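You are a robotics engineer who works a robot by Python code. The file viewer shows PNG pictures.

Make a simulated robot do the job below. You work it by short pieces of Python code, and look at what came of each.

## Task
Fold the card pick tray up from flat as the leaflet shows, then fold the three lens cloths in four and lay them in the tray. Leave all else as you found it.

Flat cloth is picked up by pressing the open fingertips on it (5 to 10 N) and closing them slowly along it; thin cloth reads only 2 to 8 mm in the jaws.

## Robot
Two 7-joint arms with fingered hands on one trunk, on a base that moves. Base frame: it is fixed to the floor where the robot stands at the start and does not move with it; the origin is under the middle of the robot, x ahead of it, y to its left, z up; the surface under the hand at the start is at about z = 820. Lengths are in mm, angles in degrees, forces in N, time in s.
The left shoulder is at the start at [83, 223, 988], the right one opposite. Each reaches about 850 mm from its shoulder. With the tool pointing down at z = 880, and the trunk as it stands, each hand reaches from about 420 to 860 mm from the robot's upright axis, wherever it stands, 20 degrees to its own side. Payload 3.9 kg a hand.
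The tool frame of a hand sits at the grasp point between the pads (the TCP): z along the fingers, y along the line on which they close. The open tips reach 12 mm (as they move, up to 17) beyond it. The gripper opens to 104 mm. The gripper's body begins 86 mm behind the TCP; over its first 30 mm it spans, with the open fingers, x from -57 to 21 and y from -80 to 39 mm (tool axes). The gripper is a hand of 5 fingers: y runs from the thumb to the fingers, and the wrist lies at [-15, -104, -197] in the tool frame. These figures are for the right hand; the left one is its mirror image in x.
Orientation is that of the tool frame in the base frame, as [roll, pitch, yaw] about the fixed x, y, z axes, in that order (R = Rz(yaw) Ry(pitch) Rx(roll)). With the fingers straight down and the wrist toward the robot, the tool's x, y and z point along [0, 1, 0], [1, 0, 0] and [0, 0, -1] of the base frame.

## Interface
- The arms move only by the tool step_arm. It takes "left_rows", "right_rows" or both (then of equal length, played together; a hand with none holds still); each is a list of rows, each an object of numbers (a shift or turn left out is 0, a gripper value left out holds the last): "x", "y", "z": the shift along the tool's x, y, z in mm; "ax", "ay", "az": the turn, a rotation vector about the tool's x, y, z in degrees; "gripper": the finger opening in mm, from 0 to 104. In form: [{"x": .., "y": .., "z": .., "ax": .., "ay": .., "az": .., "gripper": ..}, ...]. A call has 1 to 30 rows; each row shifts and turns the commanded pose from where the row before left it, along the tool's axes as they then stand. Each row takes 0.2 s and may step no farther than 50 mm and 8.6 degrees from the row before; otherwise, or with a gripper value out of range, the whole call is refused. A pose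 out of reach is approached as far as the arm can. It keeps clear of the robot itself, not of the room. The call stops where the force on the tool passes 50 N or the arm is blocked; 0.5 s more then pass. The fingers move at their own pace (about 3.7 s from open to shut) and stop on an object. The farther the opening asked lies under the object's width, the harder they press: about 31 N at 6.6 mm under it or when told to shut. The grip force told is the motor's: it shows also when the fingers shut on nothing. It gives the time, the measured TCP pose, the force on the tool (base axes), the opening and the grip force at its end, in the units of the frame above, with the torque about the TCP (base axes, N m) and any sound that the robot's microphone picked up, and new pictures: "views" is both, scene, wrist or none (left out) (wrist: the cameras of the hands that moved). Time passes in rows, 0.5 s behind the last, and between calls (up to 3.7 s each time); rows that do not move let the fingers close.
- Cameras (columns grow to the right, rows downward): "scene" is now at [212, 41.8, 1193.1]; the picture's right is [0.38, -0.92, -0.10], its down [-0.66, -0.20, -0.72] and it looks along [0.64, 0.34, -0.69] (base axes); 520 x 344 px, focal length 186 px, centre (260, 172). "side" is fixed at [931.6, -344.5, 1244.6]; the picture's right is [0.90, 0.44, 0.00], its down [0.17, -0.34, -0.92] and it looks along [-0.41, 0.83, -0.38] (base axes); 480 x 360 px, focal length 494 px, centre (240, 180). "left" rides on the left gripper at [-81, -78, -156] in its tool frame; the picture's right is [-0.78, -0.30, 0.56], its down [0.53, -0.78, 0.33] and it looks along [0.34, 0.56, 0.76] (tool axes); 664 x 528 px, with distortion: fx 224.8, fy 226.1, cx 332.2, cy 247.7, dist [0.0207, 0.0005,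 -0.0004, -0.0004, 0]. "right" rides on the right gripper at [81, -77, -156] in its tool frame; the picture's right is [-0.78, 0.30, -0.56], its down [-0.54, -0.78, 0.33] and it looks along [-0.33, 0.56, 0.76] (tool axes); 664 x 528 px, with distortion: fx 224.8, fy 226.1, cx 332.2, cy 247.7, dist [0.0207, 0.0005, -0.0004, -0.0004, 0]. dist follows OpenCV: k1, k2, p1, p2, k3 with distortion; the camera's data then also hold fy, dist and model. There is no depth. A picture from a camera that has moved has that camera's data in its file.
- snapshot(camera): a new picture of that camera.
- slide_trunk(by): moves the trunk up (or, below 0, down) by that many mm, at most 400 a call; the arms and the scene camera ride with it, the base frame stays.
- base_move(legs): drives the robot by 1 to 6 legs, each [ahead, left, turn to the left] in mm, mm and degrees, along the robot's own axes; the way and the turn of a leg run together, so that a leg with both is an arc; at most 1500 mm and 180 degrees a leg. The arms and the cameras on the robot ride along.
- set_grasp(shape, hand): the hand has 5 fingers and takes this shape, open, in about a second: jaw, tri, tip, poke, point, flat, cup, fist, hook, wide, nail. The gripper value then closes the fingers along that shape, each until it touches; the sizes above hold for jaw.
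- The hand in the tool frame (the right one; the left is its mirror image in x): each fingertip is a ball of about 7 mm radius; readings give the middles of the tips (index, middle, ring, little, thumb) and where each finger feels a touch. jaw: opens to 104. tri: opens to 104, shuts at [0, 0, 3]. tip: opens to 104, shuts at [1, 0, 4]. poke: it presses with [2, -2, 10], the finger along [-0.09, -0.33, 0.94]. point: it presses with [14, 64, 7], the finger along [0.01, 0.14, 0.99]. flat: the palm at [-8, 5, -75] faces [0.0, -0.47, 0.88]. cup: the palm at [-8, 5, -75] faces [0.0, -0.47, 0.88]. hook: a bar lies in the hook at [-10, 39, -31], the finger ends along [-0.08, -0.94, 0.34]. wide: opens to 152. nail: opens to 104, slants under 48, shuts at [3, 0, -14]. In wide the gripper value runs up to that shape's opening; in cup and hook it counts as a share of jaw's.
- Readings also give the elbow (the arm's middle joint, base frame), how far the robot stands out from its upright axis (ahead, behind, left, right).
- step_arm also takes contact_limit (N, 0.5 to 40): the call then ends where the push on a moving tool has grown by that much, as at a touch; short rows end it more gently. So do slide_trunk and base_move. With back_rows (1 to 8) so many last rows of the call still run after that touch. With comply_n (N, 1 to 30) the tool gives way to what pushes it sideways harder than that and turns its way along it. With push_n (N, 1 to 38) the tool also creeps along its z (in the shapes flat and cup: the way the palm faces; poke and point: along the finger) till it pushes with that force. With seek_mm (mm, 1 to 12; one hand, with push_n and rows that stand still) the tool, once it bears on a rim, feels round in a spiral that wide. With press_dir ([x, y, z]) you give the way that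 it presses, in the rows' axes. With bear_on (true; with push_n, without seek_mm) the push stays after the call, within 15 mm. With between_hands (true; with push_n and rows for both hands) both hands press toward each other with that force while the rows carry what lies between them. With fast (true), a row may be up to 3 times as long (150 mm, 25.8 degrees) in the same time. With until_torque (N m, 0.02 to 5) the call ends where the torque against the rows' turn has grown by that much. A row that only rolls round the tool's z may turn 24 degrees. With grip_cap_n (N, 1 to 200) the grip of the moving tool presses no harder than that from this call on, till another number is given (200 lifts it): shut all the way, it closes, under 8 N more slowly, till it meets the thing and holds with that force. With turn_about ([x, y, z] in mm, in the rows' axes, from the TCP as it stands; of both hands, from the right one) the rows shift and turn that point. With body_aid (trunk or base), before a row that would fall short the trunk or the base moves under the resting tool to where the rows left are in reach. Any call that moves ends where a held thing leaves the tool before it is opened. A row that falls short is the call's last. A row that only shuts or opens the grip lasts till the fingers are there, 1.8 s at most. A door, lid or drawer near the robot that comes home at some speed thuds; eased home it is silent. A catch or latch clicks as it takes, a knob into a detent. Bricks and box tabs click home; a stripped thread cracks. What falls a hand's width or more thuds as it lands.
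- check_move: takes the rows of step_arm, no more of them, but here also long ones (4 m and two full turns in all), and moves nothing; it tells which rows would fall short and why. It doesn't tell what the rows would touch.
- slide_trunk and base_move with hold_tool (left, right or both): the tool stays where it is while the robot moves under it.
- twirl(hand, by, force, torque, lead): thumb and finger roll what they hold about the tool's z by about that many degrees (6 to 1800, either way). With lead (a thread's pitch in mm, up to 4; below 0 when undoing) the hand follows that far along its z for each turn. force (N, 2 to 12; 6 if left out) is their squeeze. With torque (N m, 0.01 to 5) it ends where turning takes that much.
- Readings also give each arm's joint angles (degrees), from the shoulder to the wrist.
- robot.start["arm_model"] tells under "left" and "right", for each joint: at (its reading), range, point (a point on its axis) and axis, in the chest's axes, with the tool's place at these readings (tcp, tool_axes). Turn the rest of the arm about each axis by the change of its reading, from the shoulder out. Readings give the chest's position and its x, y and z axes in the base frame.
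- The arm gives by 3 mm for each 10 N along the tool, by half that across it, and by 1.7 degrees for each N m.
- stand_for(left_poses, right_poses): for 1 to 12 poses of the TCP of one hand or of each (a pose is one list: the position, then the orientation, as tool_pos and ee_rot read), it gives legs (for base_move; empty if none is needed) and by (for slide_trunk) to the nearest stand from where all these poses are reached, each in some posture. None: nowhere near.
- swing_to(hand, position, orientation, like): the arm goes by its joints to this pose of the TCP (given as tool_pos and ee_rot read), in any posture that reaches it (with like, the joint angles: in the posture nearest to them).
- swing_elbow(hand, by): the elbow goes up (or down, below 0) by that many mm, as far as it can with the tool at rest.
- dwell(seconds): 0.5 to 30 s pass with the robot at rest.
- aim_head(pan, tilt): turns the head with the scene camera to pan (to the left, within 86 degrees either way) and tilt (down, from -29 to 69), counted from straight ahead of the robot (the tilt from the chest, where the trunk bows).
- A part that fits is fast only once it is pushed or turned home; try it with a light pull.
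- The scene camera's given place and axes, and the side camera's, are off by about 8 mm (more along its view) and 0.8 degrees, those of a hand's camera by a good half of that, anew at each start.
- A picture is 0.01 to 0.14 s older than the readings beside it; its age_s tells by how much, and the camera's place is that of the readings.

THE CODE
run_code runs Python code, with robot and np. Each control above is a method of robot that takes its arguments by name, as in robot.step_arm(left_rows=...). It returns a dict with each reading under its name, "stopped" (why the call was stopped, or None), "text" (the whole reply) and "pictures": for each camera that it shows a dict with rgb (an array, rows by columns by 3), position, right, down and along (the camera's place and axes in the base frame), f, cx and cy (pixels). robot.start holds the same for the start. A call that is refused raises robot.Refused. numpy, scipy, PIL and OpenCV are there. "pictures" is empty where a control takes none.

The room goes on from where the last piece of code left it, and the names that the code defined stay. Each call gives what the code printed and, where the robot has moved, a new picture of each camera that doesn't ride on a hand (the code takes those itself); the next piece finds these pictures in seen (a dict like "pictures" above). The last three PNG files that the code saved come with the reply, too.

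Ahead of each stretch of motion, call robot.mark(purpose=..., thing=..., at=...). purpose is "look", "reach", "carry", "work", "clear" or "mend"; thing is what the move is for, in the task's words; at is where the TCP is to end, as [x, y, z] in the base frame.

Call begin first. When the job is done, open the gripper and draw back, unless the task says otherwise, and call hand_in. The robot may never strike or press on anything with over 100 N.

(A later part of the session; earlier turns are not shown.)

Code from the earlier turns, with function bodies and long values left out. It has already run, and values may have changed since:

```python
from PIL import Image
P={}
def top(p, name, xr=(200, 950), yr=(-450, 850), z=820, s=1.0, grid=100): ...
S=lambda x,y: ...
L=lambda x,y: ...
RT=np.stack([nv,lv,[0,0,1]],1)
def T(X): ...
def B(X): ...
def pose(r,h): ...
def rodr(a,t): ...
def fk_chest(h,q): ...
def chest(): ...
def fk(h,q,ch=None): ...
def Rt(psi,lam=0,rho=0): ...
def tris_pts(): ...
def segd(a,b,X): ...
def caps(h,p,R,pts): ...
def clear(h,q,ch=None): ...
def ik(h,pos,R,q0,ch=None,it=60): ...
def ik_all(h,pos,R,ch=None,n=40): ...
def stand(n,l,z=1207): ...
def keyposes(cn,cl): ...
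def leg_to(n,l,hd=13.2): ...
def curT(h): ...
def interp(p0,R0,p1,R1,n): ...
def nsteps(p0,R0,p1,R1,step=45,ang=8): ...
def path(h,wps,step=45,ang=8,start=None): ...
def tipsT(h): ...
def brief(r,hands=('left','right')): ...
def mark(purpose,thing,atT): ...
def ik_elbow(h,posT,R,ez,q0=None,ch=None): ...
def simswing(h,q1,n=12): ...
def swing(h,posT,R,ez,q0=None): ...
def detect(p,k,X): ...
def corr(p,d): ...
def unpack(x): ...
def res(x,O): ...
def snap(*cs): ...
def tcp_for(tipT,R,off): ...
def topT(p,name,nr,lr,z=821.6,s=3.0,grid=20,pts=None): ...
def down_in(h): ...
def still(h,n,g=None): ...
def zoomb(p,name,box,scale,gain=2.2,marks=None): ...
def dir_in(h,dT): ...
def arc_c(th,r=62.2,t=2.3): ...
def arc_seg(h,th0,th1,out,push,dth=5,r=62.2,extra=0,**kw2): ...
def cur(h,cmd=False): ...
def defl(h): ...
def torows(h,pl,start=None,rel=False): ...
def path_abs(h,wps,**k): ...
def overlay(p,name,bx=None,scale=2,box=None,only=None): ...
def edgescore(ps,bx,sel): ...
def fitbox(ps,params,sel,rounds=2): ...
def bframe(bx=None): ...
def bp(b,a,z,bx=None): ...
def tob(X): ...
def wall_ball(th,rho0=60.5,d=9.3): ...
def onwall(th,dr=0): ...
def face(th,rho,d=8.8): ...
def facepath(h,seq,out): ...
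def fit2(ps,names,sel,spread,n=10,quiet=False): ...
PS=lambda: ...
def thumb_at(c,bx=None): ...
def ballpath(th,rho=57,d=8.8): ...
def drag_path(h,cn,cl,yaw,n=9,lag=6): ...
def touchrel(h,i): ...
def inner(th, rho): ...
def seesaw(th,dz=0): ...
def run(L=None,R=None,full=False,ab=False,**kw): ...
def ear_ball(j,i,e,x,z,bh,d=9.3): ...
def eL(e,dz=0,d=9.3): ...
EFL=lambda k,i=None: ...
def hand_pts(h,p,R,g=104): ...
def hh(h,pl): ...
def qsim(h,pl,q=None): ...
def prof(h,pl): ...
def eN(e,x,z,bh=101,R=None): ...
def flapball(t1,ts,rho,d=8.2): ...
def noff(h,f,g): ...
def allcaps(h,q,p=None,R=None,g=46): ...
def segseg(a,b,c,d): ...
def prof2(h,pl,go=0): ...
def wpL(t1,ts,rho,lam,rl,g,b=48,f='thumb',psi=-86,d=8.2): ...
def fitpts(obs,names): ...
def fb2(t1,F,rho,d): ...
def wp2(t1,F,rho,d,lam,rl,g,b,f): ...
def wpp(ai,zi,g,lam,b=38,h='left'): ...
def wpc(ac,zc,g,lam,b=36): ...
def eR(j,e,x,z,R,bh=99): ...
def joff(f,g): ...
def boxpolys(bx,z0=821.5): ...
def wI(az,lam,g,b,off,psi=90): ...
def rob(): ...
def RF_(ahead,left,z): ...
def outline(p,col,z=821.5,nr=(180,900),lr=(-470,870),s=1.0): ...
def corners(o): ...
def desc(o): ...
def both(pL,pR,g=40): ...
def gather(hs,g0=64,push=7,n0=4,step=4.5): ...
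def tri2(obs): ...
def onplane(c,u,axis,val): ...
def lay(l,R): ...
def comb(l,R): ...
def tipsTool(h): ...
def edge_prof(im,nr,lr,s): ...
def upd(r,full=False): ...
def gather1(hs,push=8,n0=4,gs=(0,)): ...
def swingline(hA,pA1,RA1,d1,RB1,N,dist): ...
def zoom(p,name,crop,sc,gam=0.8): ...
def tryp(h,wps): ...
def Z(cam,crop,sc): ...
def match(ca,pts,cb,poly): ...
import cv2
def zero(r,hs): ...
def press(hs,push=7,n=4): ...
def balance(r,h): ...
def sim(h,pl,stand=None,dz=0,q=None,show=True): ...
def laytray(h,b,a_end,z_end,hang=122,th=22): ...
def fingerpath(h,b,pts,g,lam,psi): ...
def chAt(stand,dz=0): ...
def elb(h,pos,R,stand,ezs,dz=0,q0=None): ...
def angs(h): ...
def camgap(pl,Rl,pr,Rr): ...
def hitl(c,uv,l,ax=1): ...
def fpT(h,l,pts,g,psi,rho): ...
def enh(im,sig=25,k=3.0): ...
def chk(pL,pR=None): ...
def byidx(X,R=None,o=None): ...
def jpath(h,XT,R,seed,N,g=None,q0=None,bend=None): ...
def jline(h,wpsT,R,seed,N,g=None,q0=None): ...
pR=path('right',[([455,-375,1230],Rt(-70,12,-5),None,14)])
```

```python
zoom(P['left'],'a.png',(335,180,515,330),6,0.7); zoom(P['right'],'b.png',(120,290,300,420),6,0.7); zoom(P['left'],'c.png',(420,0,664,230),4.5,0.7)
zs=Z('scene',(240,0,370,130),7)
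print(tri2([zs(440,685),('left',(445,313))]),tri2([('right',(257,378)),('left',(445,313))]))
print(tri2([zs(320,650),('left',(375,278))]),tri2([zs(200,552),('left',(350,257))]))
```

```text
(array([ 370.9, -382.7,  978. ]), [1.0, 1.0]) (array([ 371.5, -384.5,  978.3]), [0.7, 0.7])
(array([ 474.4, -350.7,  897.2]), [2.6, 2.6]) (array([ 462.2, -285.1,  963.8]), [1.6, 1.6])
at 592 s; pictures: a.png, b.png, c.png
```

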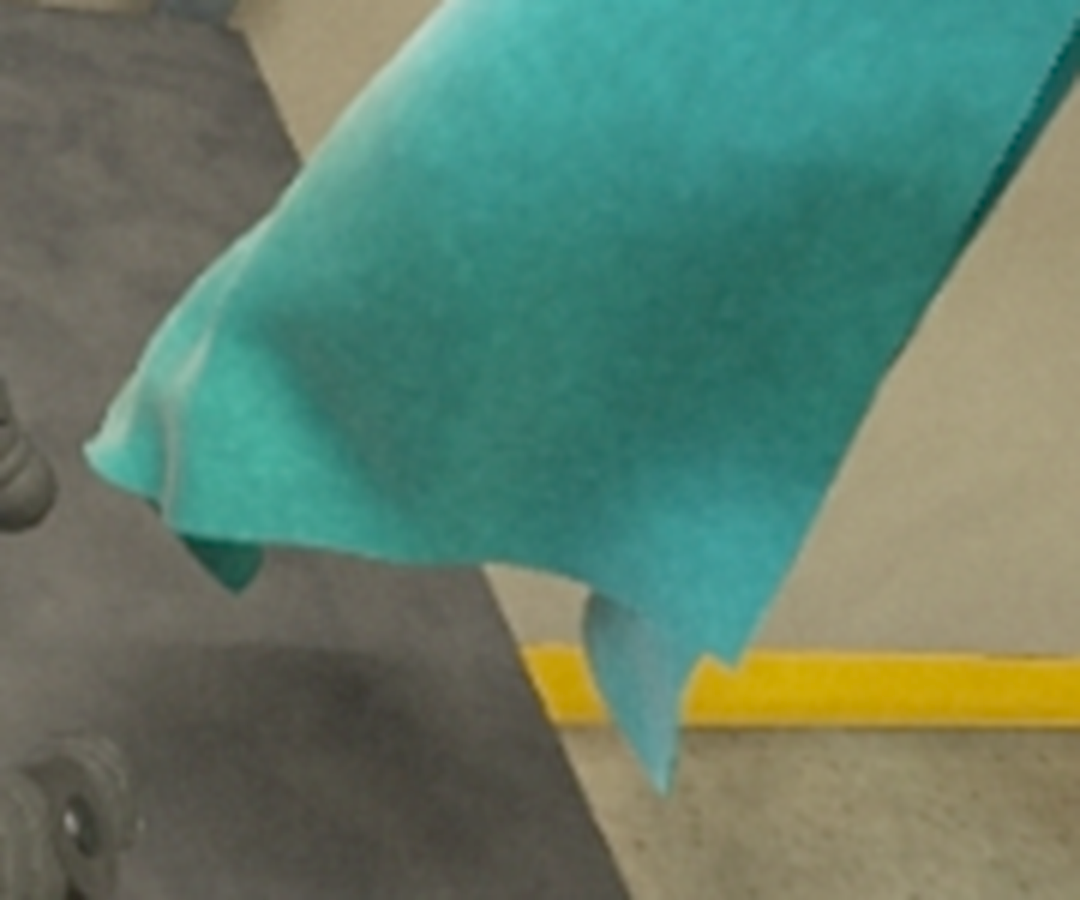

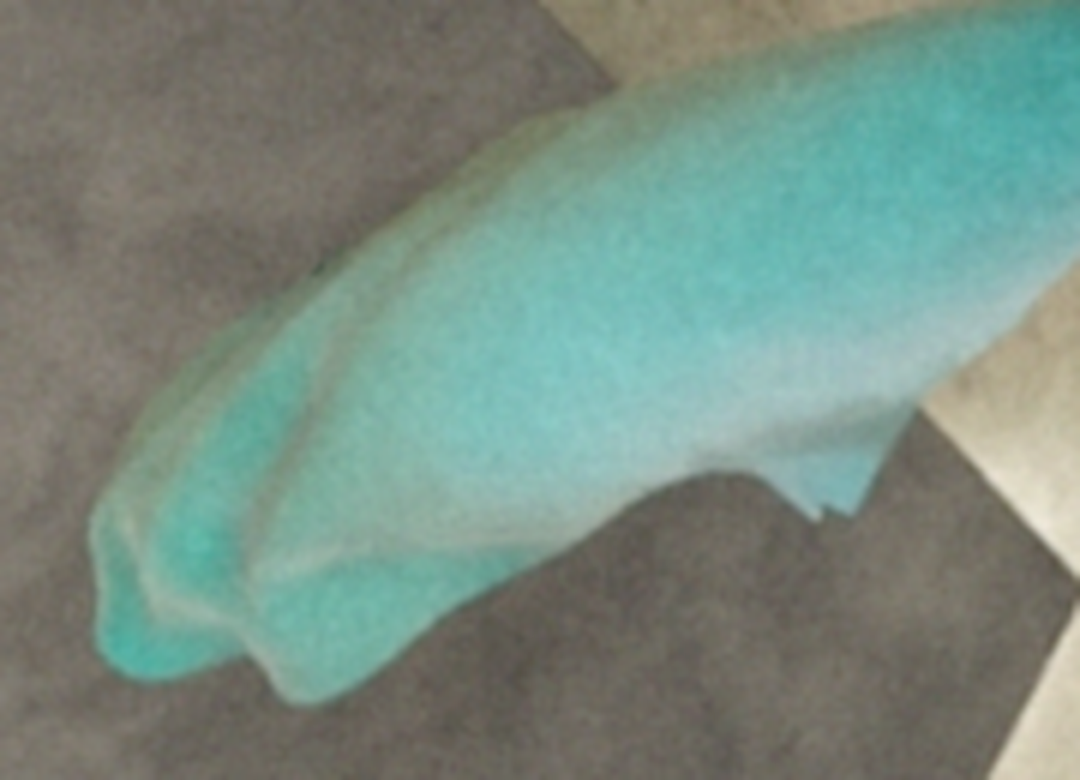

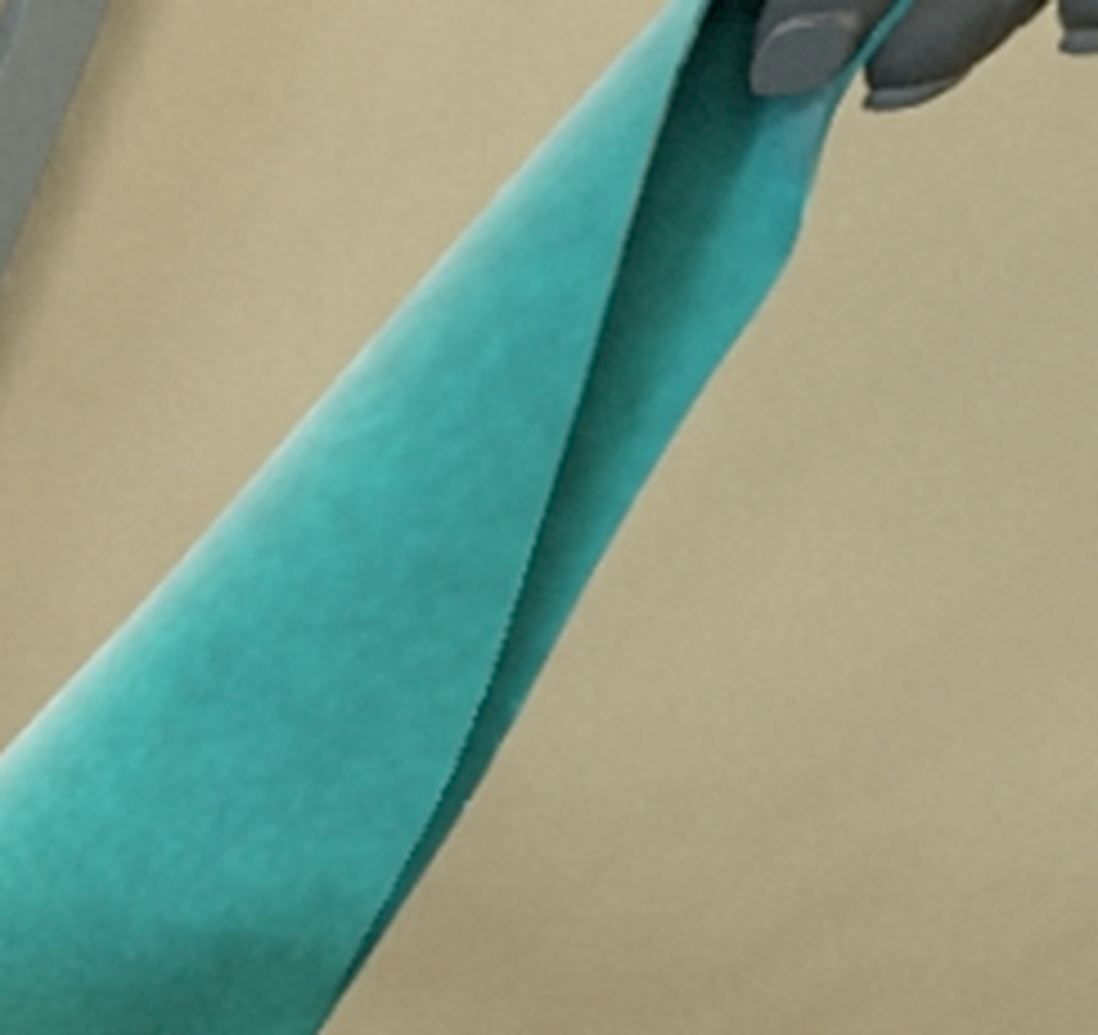

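```python
snap('left','right','scene')
C=np.array([371,-384,978.])
for ps,rh in((45,-105),(55,-105),(55,-120),(65,-110)):
    R=Rt(ps,0,rh); zt=RT.T@R[:,2]
    pl=path('left',[([320,-260,985],Rt(ps-15,0,rh+20),28),(C-zt*60,R,28),(C+[0,0,10],R,28)]); print(ps,rh,len(pl)); prof('left',pl); both(pl,[(cur('right')[0],cur('right')[1],0)],28); chk(pl)
```

```text
45 -105 11
120w 129w 135f 137f 143f 147f 170f 234p!6 235f!36 234f!31 233u!28 [6, -8, -49, 94, -86, -40, 171]
hands (192, 'cam-fore')
left hand would fall short: row 8, 9 (row 8: joint 7 at its end (1 is at the shoulder); short by 7.0 mm and 2.0 degrees; the last pose is in reach with the trunk moved by -50.0 mm; with body_aid the robot looks for a place from which the rows are in reach)
left fingertips at the last pose, as now bent (base frame): [[463.0, -273.0, 995.0], [466.0, -275.0, 978.0], [467.0, -276.0, 961.0], [462.0, -269.0, 943.0], [439.0, -312.0, 989.0]]
55 -105 12
122w 134p 138f 139f 141f 145f 148f 175f 234f!15 212u!43 197u!36 204u!36 [13, -8, -58, 89, -85, -61, 171]
hands (188, 'cam-fore')
left hand would fall short: row 9, 10 (row 9: joint 7 at its end (1 is at the shoulder); short by 10.0 mm and 3.0 degrees; the last pose is in reach with the trunk moved by -100.0 mm; with body_aid the robot looks for a place from which the rows are in reach)
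left fingertips at the last pose, as now bent (base frame): [[459.0, -271.0, 995.0], [464.0, -273.0, 978.0], [464.0, -273.0, 961.0], [458.0, -267.0, 943.0], [443.0, -313.0, 989.0]]
55 -120 14
118w 126w 132w 134f 135f 140f 156f 172p 195p!21 215p!54 226f!89 173u!114 159u!109 158u!96 [22, -3, -69, 87, -83, -71, 171]
hands (188, 'cam-fore')
left hand would fall short: row 9, 10, 11, 12 (row 9: joint 7 at its end (1 is at the shoulder); short by 21.0 mm and 5.0 degrees; the last pose is in reach with the trunk moved by -200.0 mm; with body_aid the robot looks for a place from which the rows are in reach)
left fingertips at the last pose, as now bent (base frame): [[458.0, -270.0, 995.0], [466.0, -273.0, 980.0], [471.0, -275.0, 963.0], [469.0, -271.0, 944.0], [443.0, -313.0, 989.0]]
65 -110 13
123p 133p 139f 138f 138f 139f 147f 166u 236p!11 185u!40 188u!64 183u!65 186u!62 [20, -10, -66, 81, -86, -78, 171]
hands (187, 'cam-fore')
left hand would fall short: row 9, 10, 11 (row 9: joint 7 at its end (1 is at the shoulder); short by 10.0 mm and 3.0 degrees; the last pose is in reach with the trunk moved by -150.0 mm; with body_aid the robot looks for a place from which the rows are in reach)
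left fingertips at the last pose, as now bent (base frame): [[455.0, -270.0, 995.0], [461.0, -271.0, 979.0], [463.0, -271.0, 962.0], [458.0, -267.0, 943.0], [448.0, -314.0, 989.0]]
at 596 s; pictures: scene, side
```

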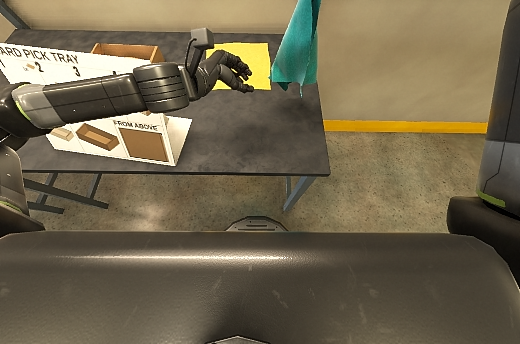

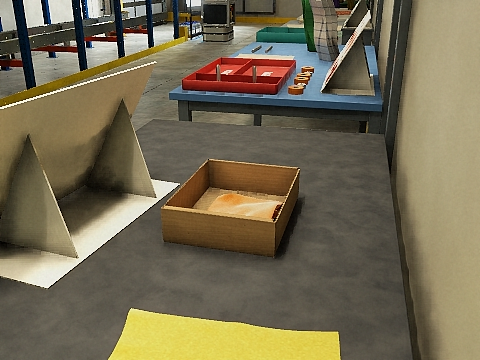

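```python
def tealmask(p):
    hsv=cv2.cvtColor(p['rgb'],cv2.COLOR_RGB2HSV); return ((hsv[...,0]>70)&(hsv[...,0]<105)&(hsv[...,1]>60))
for ps,rh in((45,-105),(55,-105),(60,-90)):
    R=Rt(ps,0,rh); zt=RT.T@R[:,2]
    pl=jline('left',[[345,-255,1000],C-zt*70],R,[55,42,-102,103,104,59,54],16,28); pl2=pl+path('left',[(C+[0,0,10],R,28),(C+[0,0,-60],R,28)],start=pl[-1][:2]); prof('left',pl2); chk(pl2)
    snap('left'); m=tealmask(P['left']); m[:,:400]=0; m[:,500:]=0; v,u=np.nonzero(m); k=np.argmax(v); print('tip px',u[k],v[k])
zoom(P['left'],'a.png',(335,180,515,330),6,0.7)
```

```text
q1 [40, 12, -98, 98, 115, 88, 18] 0.1 max turn 8.6
100w 88w 75w 61w 45w 34w 29f 30f 38f 54f 79f 111f 150f 193f 235w 255p 277p 290f 284f 278f [-3, -21, -30, 76, 34, 31, 44]
ok
tip px 441 307
q1 [36, 5, -96, 93, 113, 97, 13] 0.0 max turn 9.9
100w 87w 74w 58w 41w 32w 28f 32f 45f 67f 98f 138f 184f 232f 257p 272p 289p 299f 295f 289f [0, -22, -37, 70, 49, 47, 30]
ok
tip px 441 307
q1 [40, 2, -94, 102, 127, 107, -6] 0.0 max turn 10.6
99w 85w 70w 53w 37w 30f 30f 41f 61f 93f 135f 183f 228w 248p 263p 278p 292p 296u 301u 301u [0, -22, -42, 79, 75, 50, -4]
ok
tip px 441 307
at 596 s; pictures: scene, side, a.png
```

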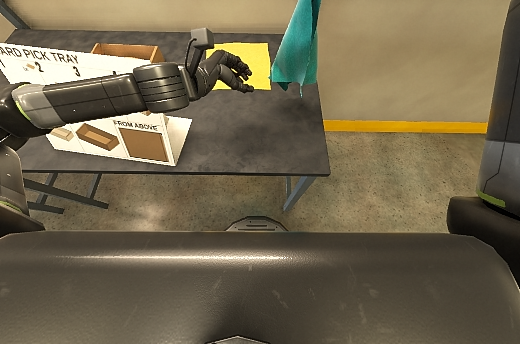

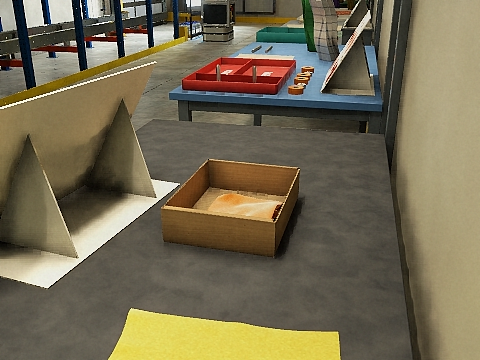

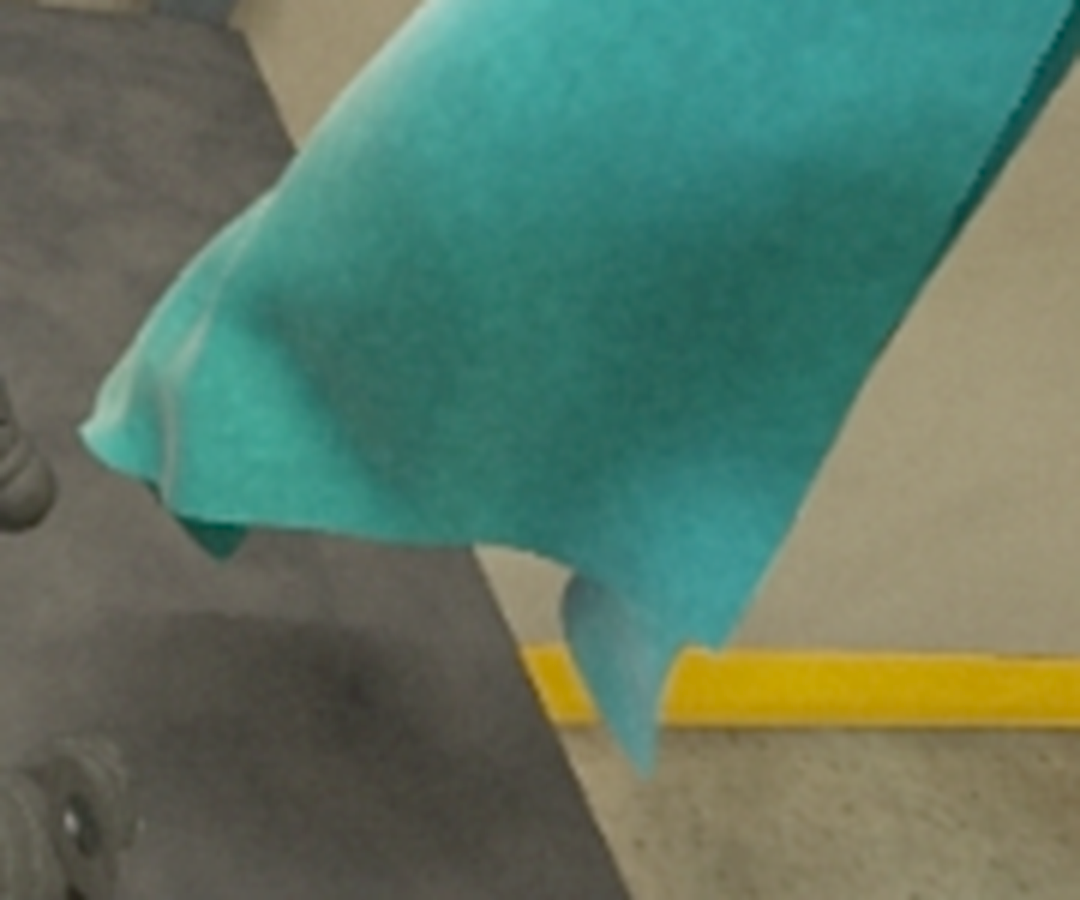

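```python
snap('left','scene','right')
zs=Z('scene',(240,0,370,130),7)
zoom(P['scene'],'b.png',(270,60,330,110),14,0.7); zoom(P['right'],'c.png',(230,350,290,400),14,0.7)
Rg=Rt(52,0,-102); zt=RT.T@Rg[:,2]
for w in ([[335,-300,1040],[290,-330,1000],C-zt*70],[[320,-310,1030],[280,-320,985],C-zt*70]):
    pl=jline('left',w,Rg,[55,42,-102,103,104,59,54],19,28); pl2=pl+path('left',[(C+[0,0,10],Rg,28),(C+[0,0,-60],Rg,28)],start=pl[-1][:2]); prof('left',pl2); chk(pl2); both(pl2,[(cur('right')[0],cur('right')[1],0)],28)
```

```text
q1 [38, 8, -97, 98, 117, 95, 10] 0.0 max turn 9.1
106w 100w 91w 81w 71f 60f 52f 48f 49f 57f 70f 91f 119f 153f 187f 220f 249w 258p 265p 284p 301f 296f 291f [-2, -22, -35, 75, 49, 39, 27]
ok
hands (166, 'cam-fore')
q1 [38, 8, -97, 98, 117, 95, 10] 0.0 max turn 8.9
106w 101w 92w 83w 72f 61f 54f 51f 52f 59f 72f 93f 120f 152f 185f 218f 246w 256p 265p 284p 301f 296f 291f [-2, -22, -35, 75, 49, 39, 27]
ok
hands (167, 'cam-fore')
at 596 s; pictures: scene, side, b.png, c.png
```

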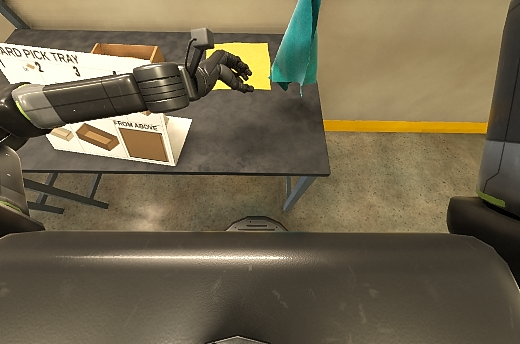

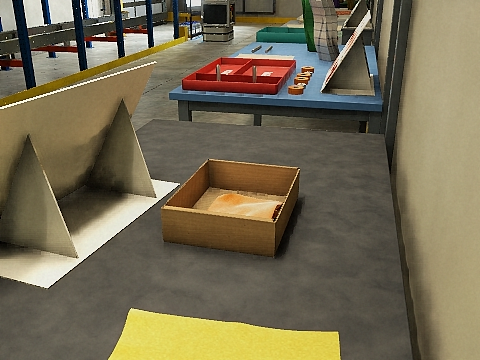

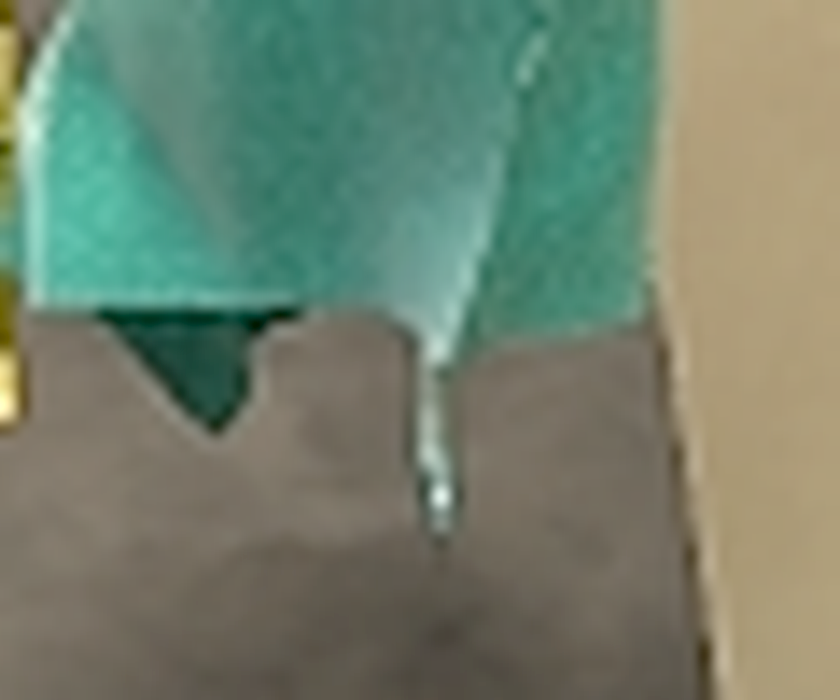

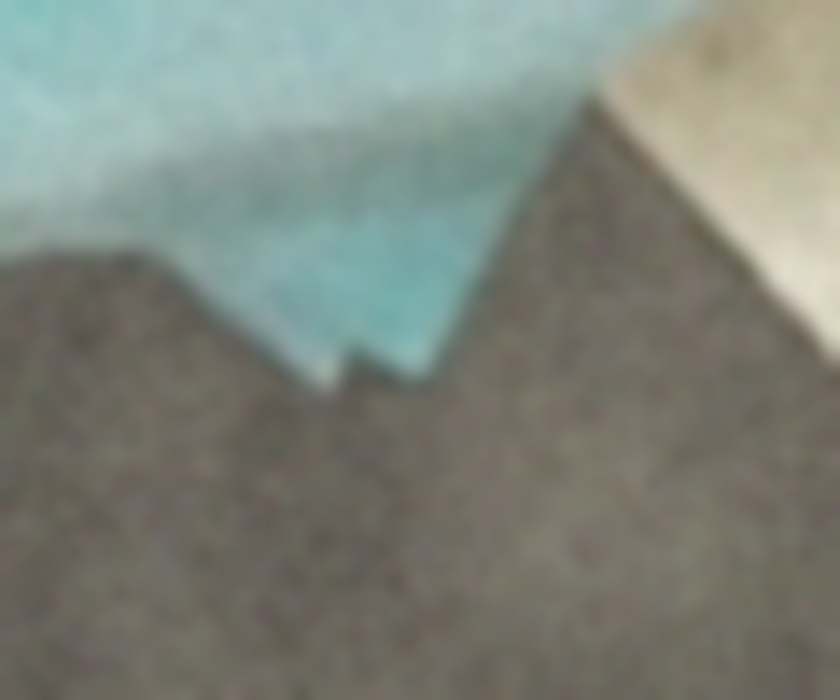

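```python
pL=jline('left',[[320,-310,1030],[285,-320,985],C-zt*62],Rg,[55,42,-102,103,104,59,54],21,28)
if chk(pL):
    mark('mend','teal lens cloth: free the clinging corner',T(pL[-1][0]))
    r=run(L=pL)
    snap('left','right','scene')
    Image.fromarray(np.hstack([P['left']['rgb'],P['right']['rgb']])).save('a.png')
    zoom(P['scene'],'b.png',(250,40,350,140),9,0.7); zoom(P['left'],'c.png',(290,170,490,370),5,0.6); print(tipsT('left'))
```

```text
q1 [39, 7, -96, 97, 118, 95, 10] 0.0 max turn 8.1
ok
t 601.9 stopped: None {'stops so far': '2, the hardest at 83 N'}
  left TCP [ 323.4 -348.5  964.4] F [-2.5  2.4 -1.3] w 27.3 gf 0.0 idx [-264.7 -622.1  150.4] thumb [-289.7 -656.7  143.4] touch [] q [22, 6, -78, 96, 103, 77, 4] clr (146, 'upper')
[[ 338.3 -333.9  971.9]
 [ 341.5 -335.5  955.1]
 [ 341.9 -334.1  936.6]
 [ 335.6 -327.6  920.6]
 [ 311.9 -367.4  964.9]]
at 602 s; pictures: scene, side, a.png, b.png, c.png
```

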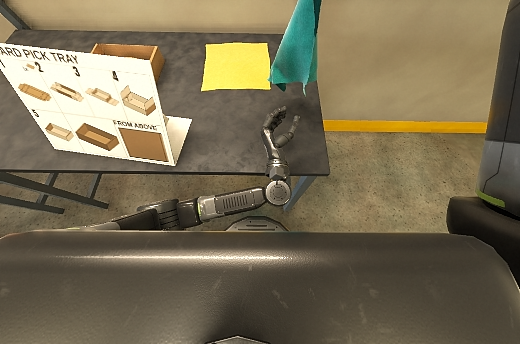

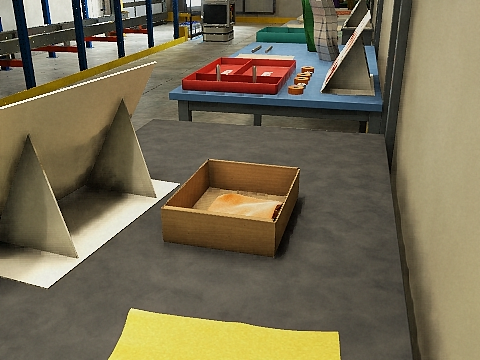

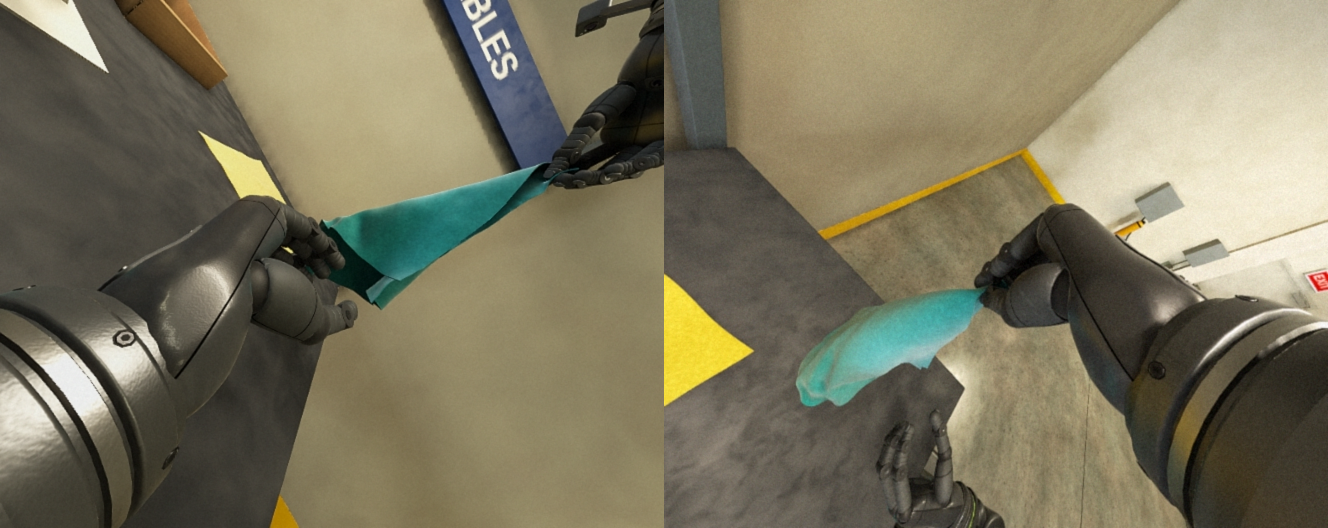

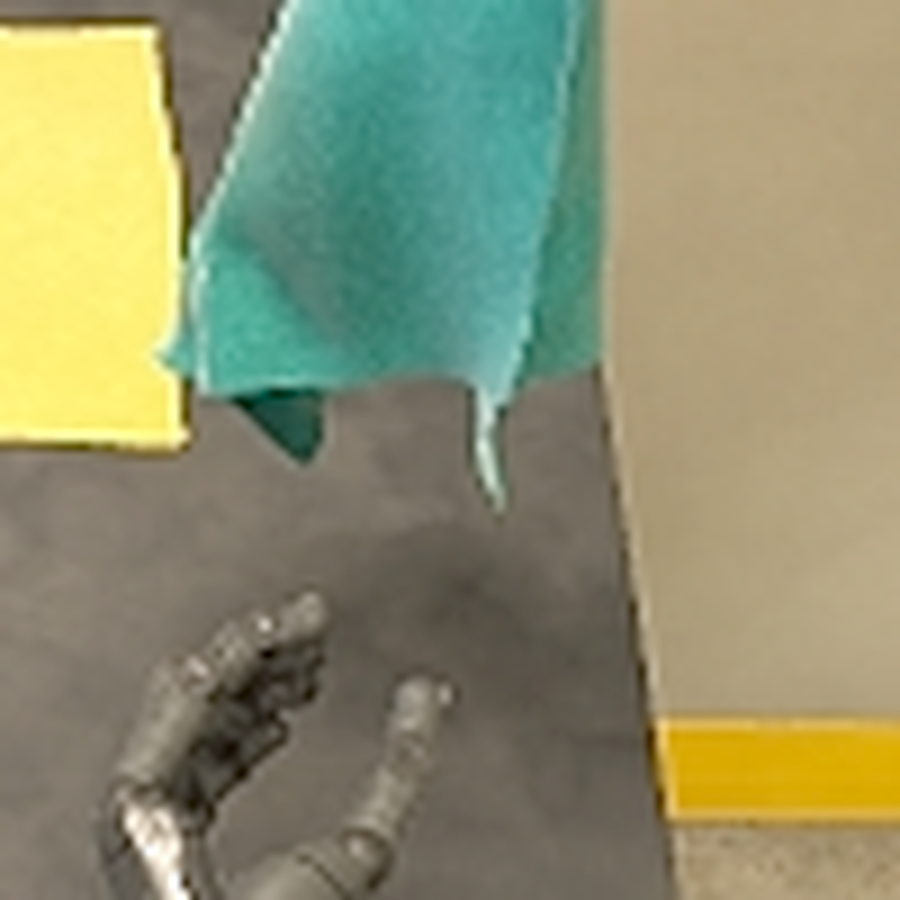

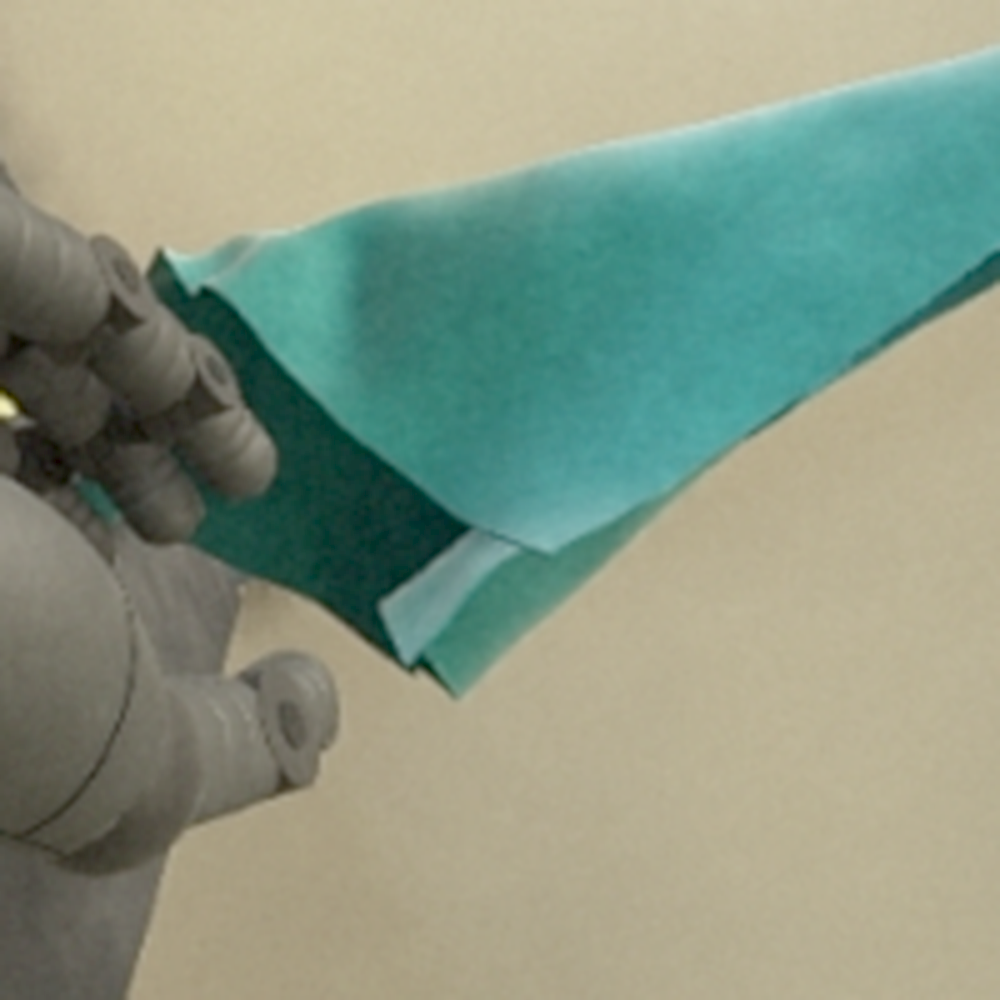

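```python
snap('left','right','scene')
zoom(P['right'],'a.png',(220,330,310,440),9,0.7); zoom(P['left'],'c.png',(340,240,440,330),10,0.6); zoom(P['scene'],'b.png',(280,60,330,130),14,0.7)
```

```text
at 602 s; pictures: a.png, c.png, b.png
```

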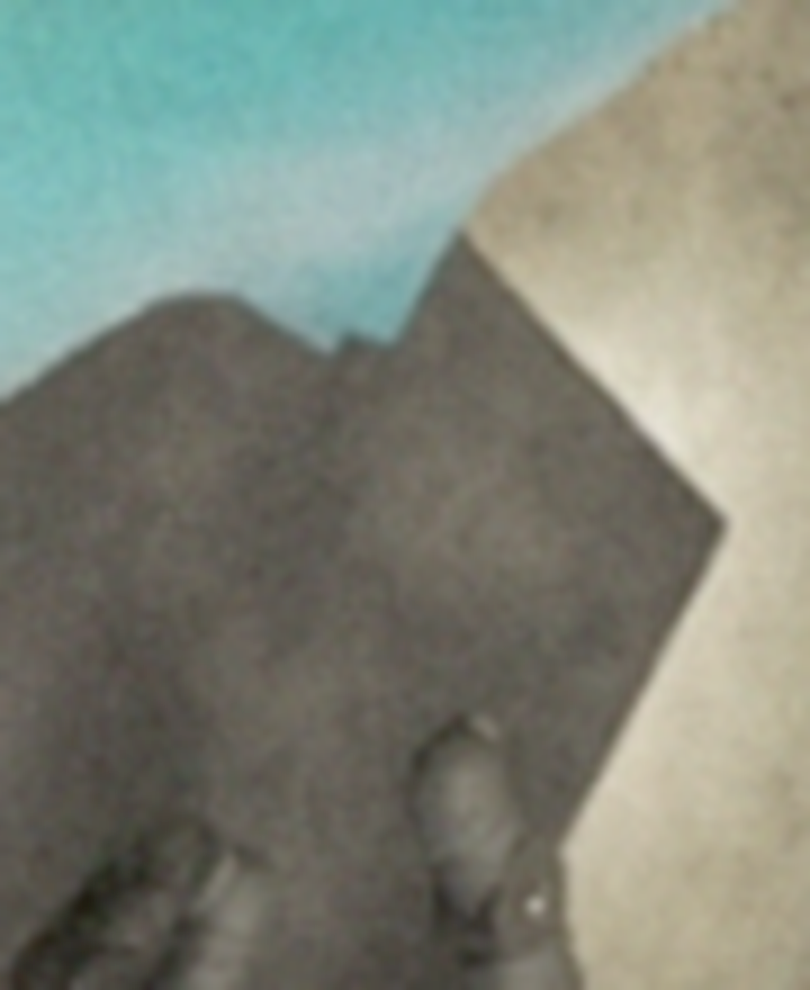

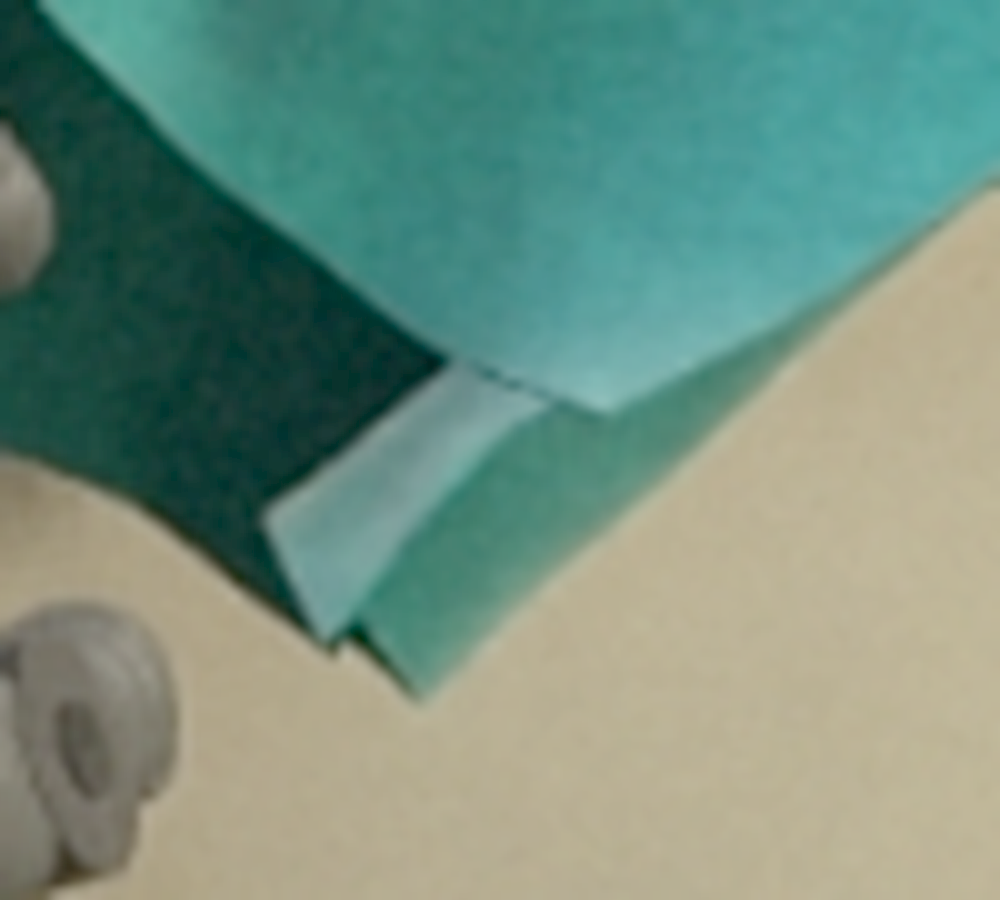

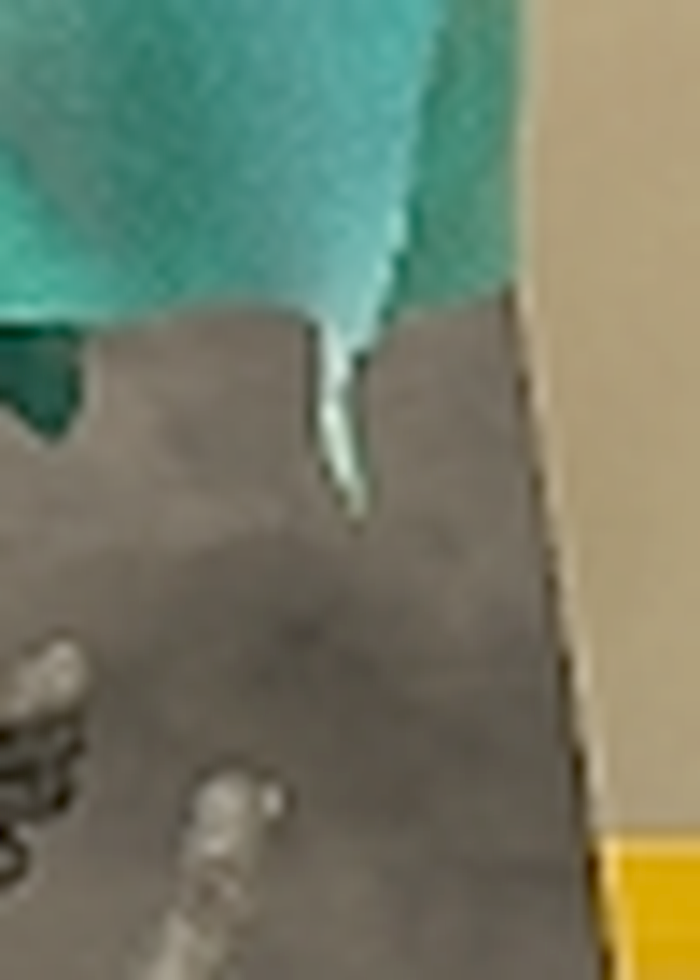

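```python
zl=Z('left',(340,240,440,330),10); zr=Z('right',(220,330,310,440),9); zs=Z('scene',(280,60,330,130),14)
print('E1',tri2([zl(605,413),zr(392,345)]),tri2([zl(605,413),zs(368,355)]))
print('tip',tri2([zl(328,645),zr(330,355)]),tri2([zl(328,645),zs(360,520)]),tri2([zr(330,355),zs(360,520)]))
print('pale2',tri2([zl(265,518),zs(325,410)]),tri2([zl(265,518),zs(360,520)]),tri2([zl(265,518),zr(330,355)]))
print('green',tri2([zl(425,700),zs(515,295)]))
print('E1 bottom',tri2([zl(450,355),zs(315,315)]), 'E1 up',tri2([zl(820,300),zs(410,170)]))
print(T(P['left']['position']),T(P['right']['position']),T(P['scene']['position']))
```

```text
E1 (array([ 384.9, -387.9, 1014.6]), [0.3, 0.3]) (array([ 377.6, -385.3, 1014.5]), [0.5, 0.5])
tip (array([ 380.2, -395.6,  977.2]), [0.9, 0.9]) (array([ 370.5, -392. ,  978.9]), [0.7, 0.7]) (array([ 378.8, -395.4,  971.3]), [1.4, 1.4])
pale2 (array([ 405.5, -388.5,  974.8]), [0.4, 0.4]) (array([ 372.2, -385.1,  979.1]), [6.3, 6.3]) (array([ 383.5, -387.5,  979.8]), [5.7, 5.7])
green (array([ 437.2, -431.2,  977.7]), [0.9, 0.9])
E1 bottom (array([ 401.4, -379.5, 1002.9]), [0.4, 0.4]) E1 up (array([ 395.9, -389.4, 1040.9]), [1.4, 1.4])
[ 146.  -307.9 1008.8] [ 503.2 -244.1 1361. ] [ -41.1 -249.9 1394. ]
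at 602 s; pictures: none, as the robot has not moved
```

```python
Gp=np.array([400,-386,1023.])
for ps,rh in((65,-100),(75,-100),(85,-100),(80,-85)):
    R=Rt(ps,0,rh); zt=RT.T@R[:,2]
    pl=path('left',[(Gp-zt*50,R,22),(Gp-zt*3.5,R,22,3)]); print(ps,rh); prof('left',pl); chk(pl)
```

```text
65 -100
152u 165u 165u 167u 168u [29, -12, -69, 82, 106, 83, -5]
ok
75 -100
157u 175u 199u 199u 198u 198u [30, -19, -68, 72, 102, 92, -3]
ok
85 -100
156u 171u 191u 212u 210u 201u 195u!2 191u!6 [48, -22, -86, 60, 128, 114, 6]
left hand would fall short: row 4, 5 (row 4: the arm would meet the robot's body; short by 7.0 mm and 3.0 degrees; no clear posture reaches the last pose from here; it does with the base -71.0 mm ahead and -71.0 to the left; it does with the tool turned by [5.0, 1.0, -30.0] degrees about the base axes; with body_aid the robot looks for a place from which the rows are in reach)
left fingertips at the last pose, as now bent (base frame): [[474.0, -263.0, 1030.0], [477.0, -263.0, 1013.0], [476.0, -262.0, 996.0], [466.0, -262.0, 979.0], [480.0, -306.0, 1024.0]]
80 -85
155u 168u 186u 205u 221u 215u 210u 205u [35, -22, -68, 74, 115, 102, -18]
left hand would fall short: row 5 (row 5: the arm would meet the robot's body; short by 7.0 mm and 3.0 degrees; no clear posture reaches the last pose from here; it does with the base -71.0 mm ahead and -71.0 to the left; it does with the tool turned by [-1.0, 0.0, -15.0] degrees about the base axes; with body_aid the robot looks for a place from which the rows are in reach)
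left fingertips at the last pose, as now bent (base frame): [[477.0, -263.0, 1030.0], [476.0, -263.0, 1013.0], [470.0, -262.0, 996.0], [457.0, -261.0, 982.0], [478.0, -306.0, 1024.0]]
at 602 s; pictures: scene, side
```

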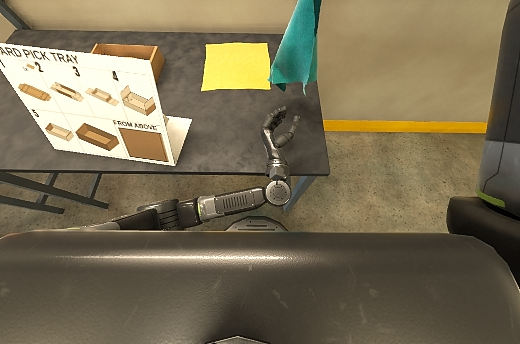

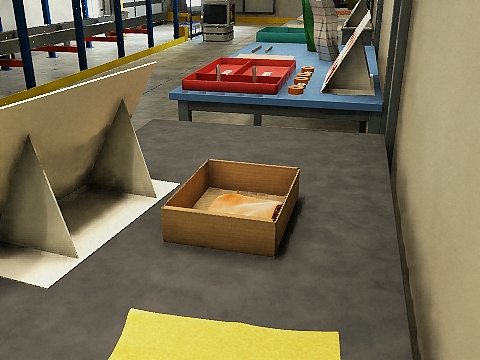

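```python
Rg=Rt(72,0,-100); zt=RT.T@Rg[:,2]
pL=path('left',[([352,-368,1012],Rg,22,3),([380,-379,1020],Rg,22,2),([396,-381,1023],Rg,22,2)])
if chk(pL):
    mark('mend','teal lens cloth: take the neighbour corner',T(pL[-1][0]))
    r=run(L=pL)
    snap('left','right','scene')
    zoom(P['right'],'a.png',(200,320,320,440),8,0.7); zoom(P['left'],'c.png',(290,230,420,350),8,0.6); zoom(P['scene'],'b.png',(275,55,330,120),14,0.7); print(tipsT('left'))
```

```text
ok
t 604.2 stopped: None {'stops so far': '2, the hardest at 83 N'}
  left TCP [ 395.9 -381.  1023.1] F [-2.5  1.8 -1.4] w 21.6 gf 0.0 idx [-198.2 -650.   208.2] thumb [-207.7 -686.1  202.3] touch [] q [43, -12, -83, 76, 121, 102, 1] clr (148, 'upper')
[[ 403.6 -364.6 1029.7]
 [ 406.7 -365.9 1012.8]
 [ 406.1 -363.7  995.1]
 [ 397.7 -360.4  978.8]
 [ 392.5 -400.2 1023.8]]
at 604 s; pictures: scene, side, a.png, c.png, b.png
```

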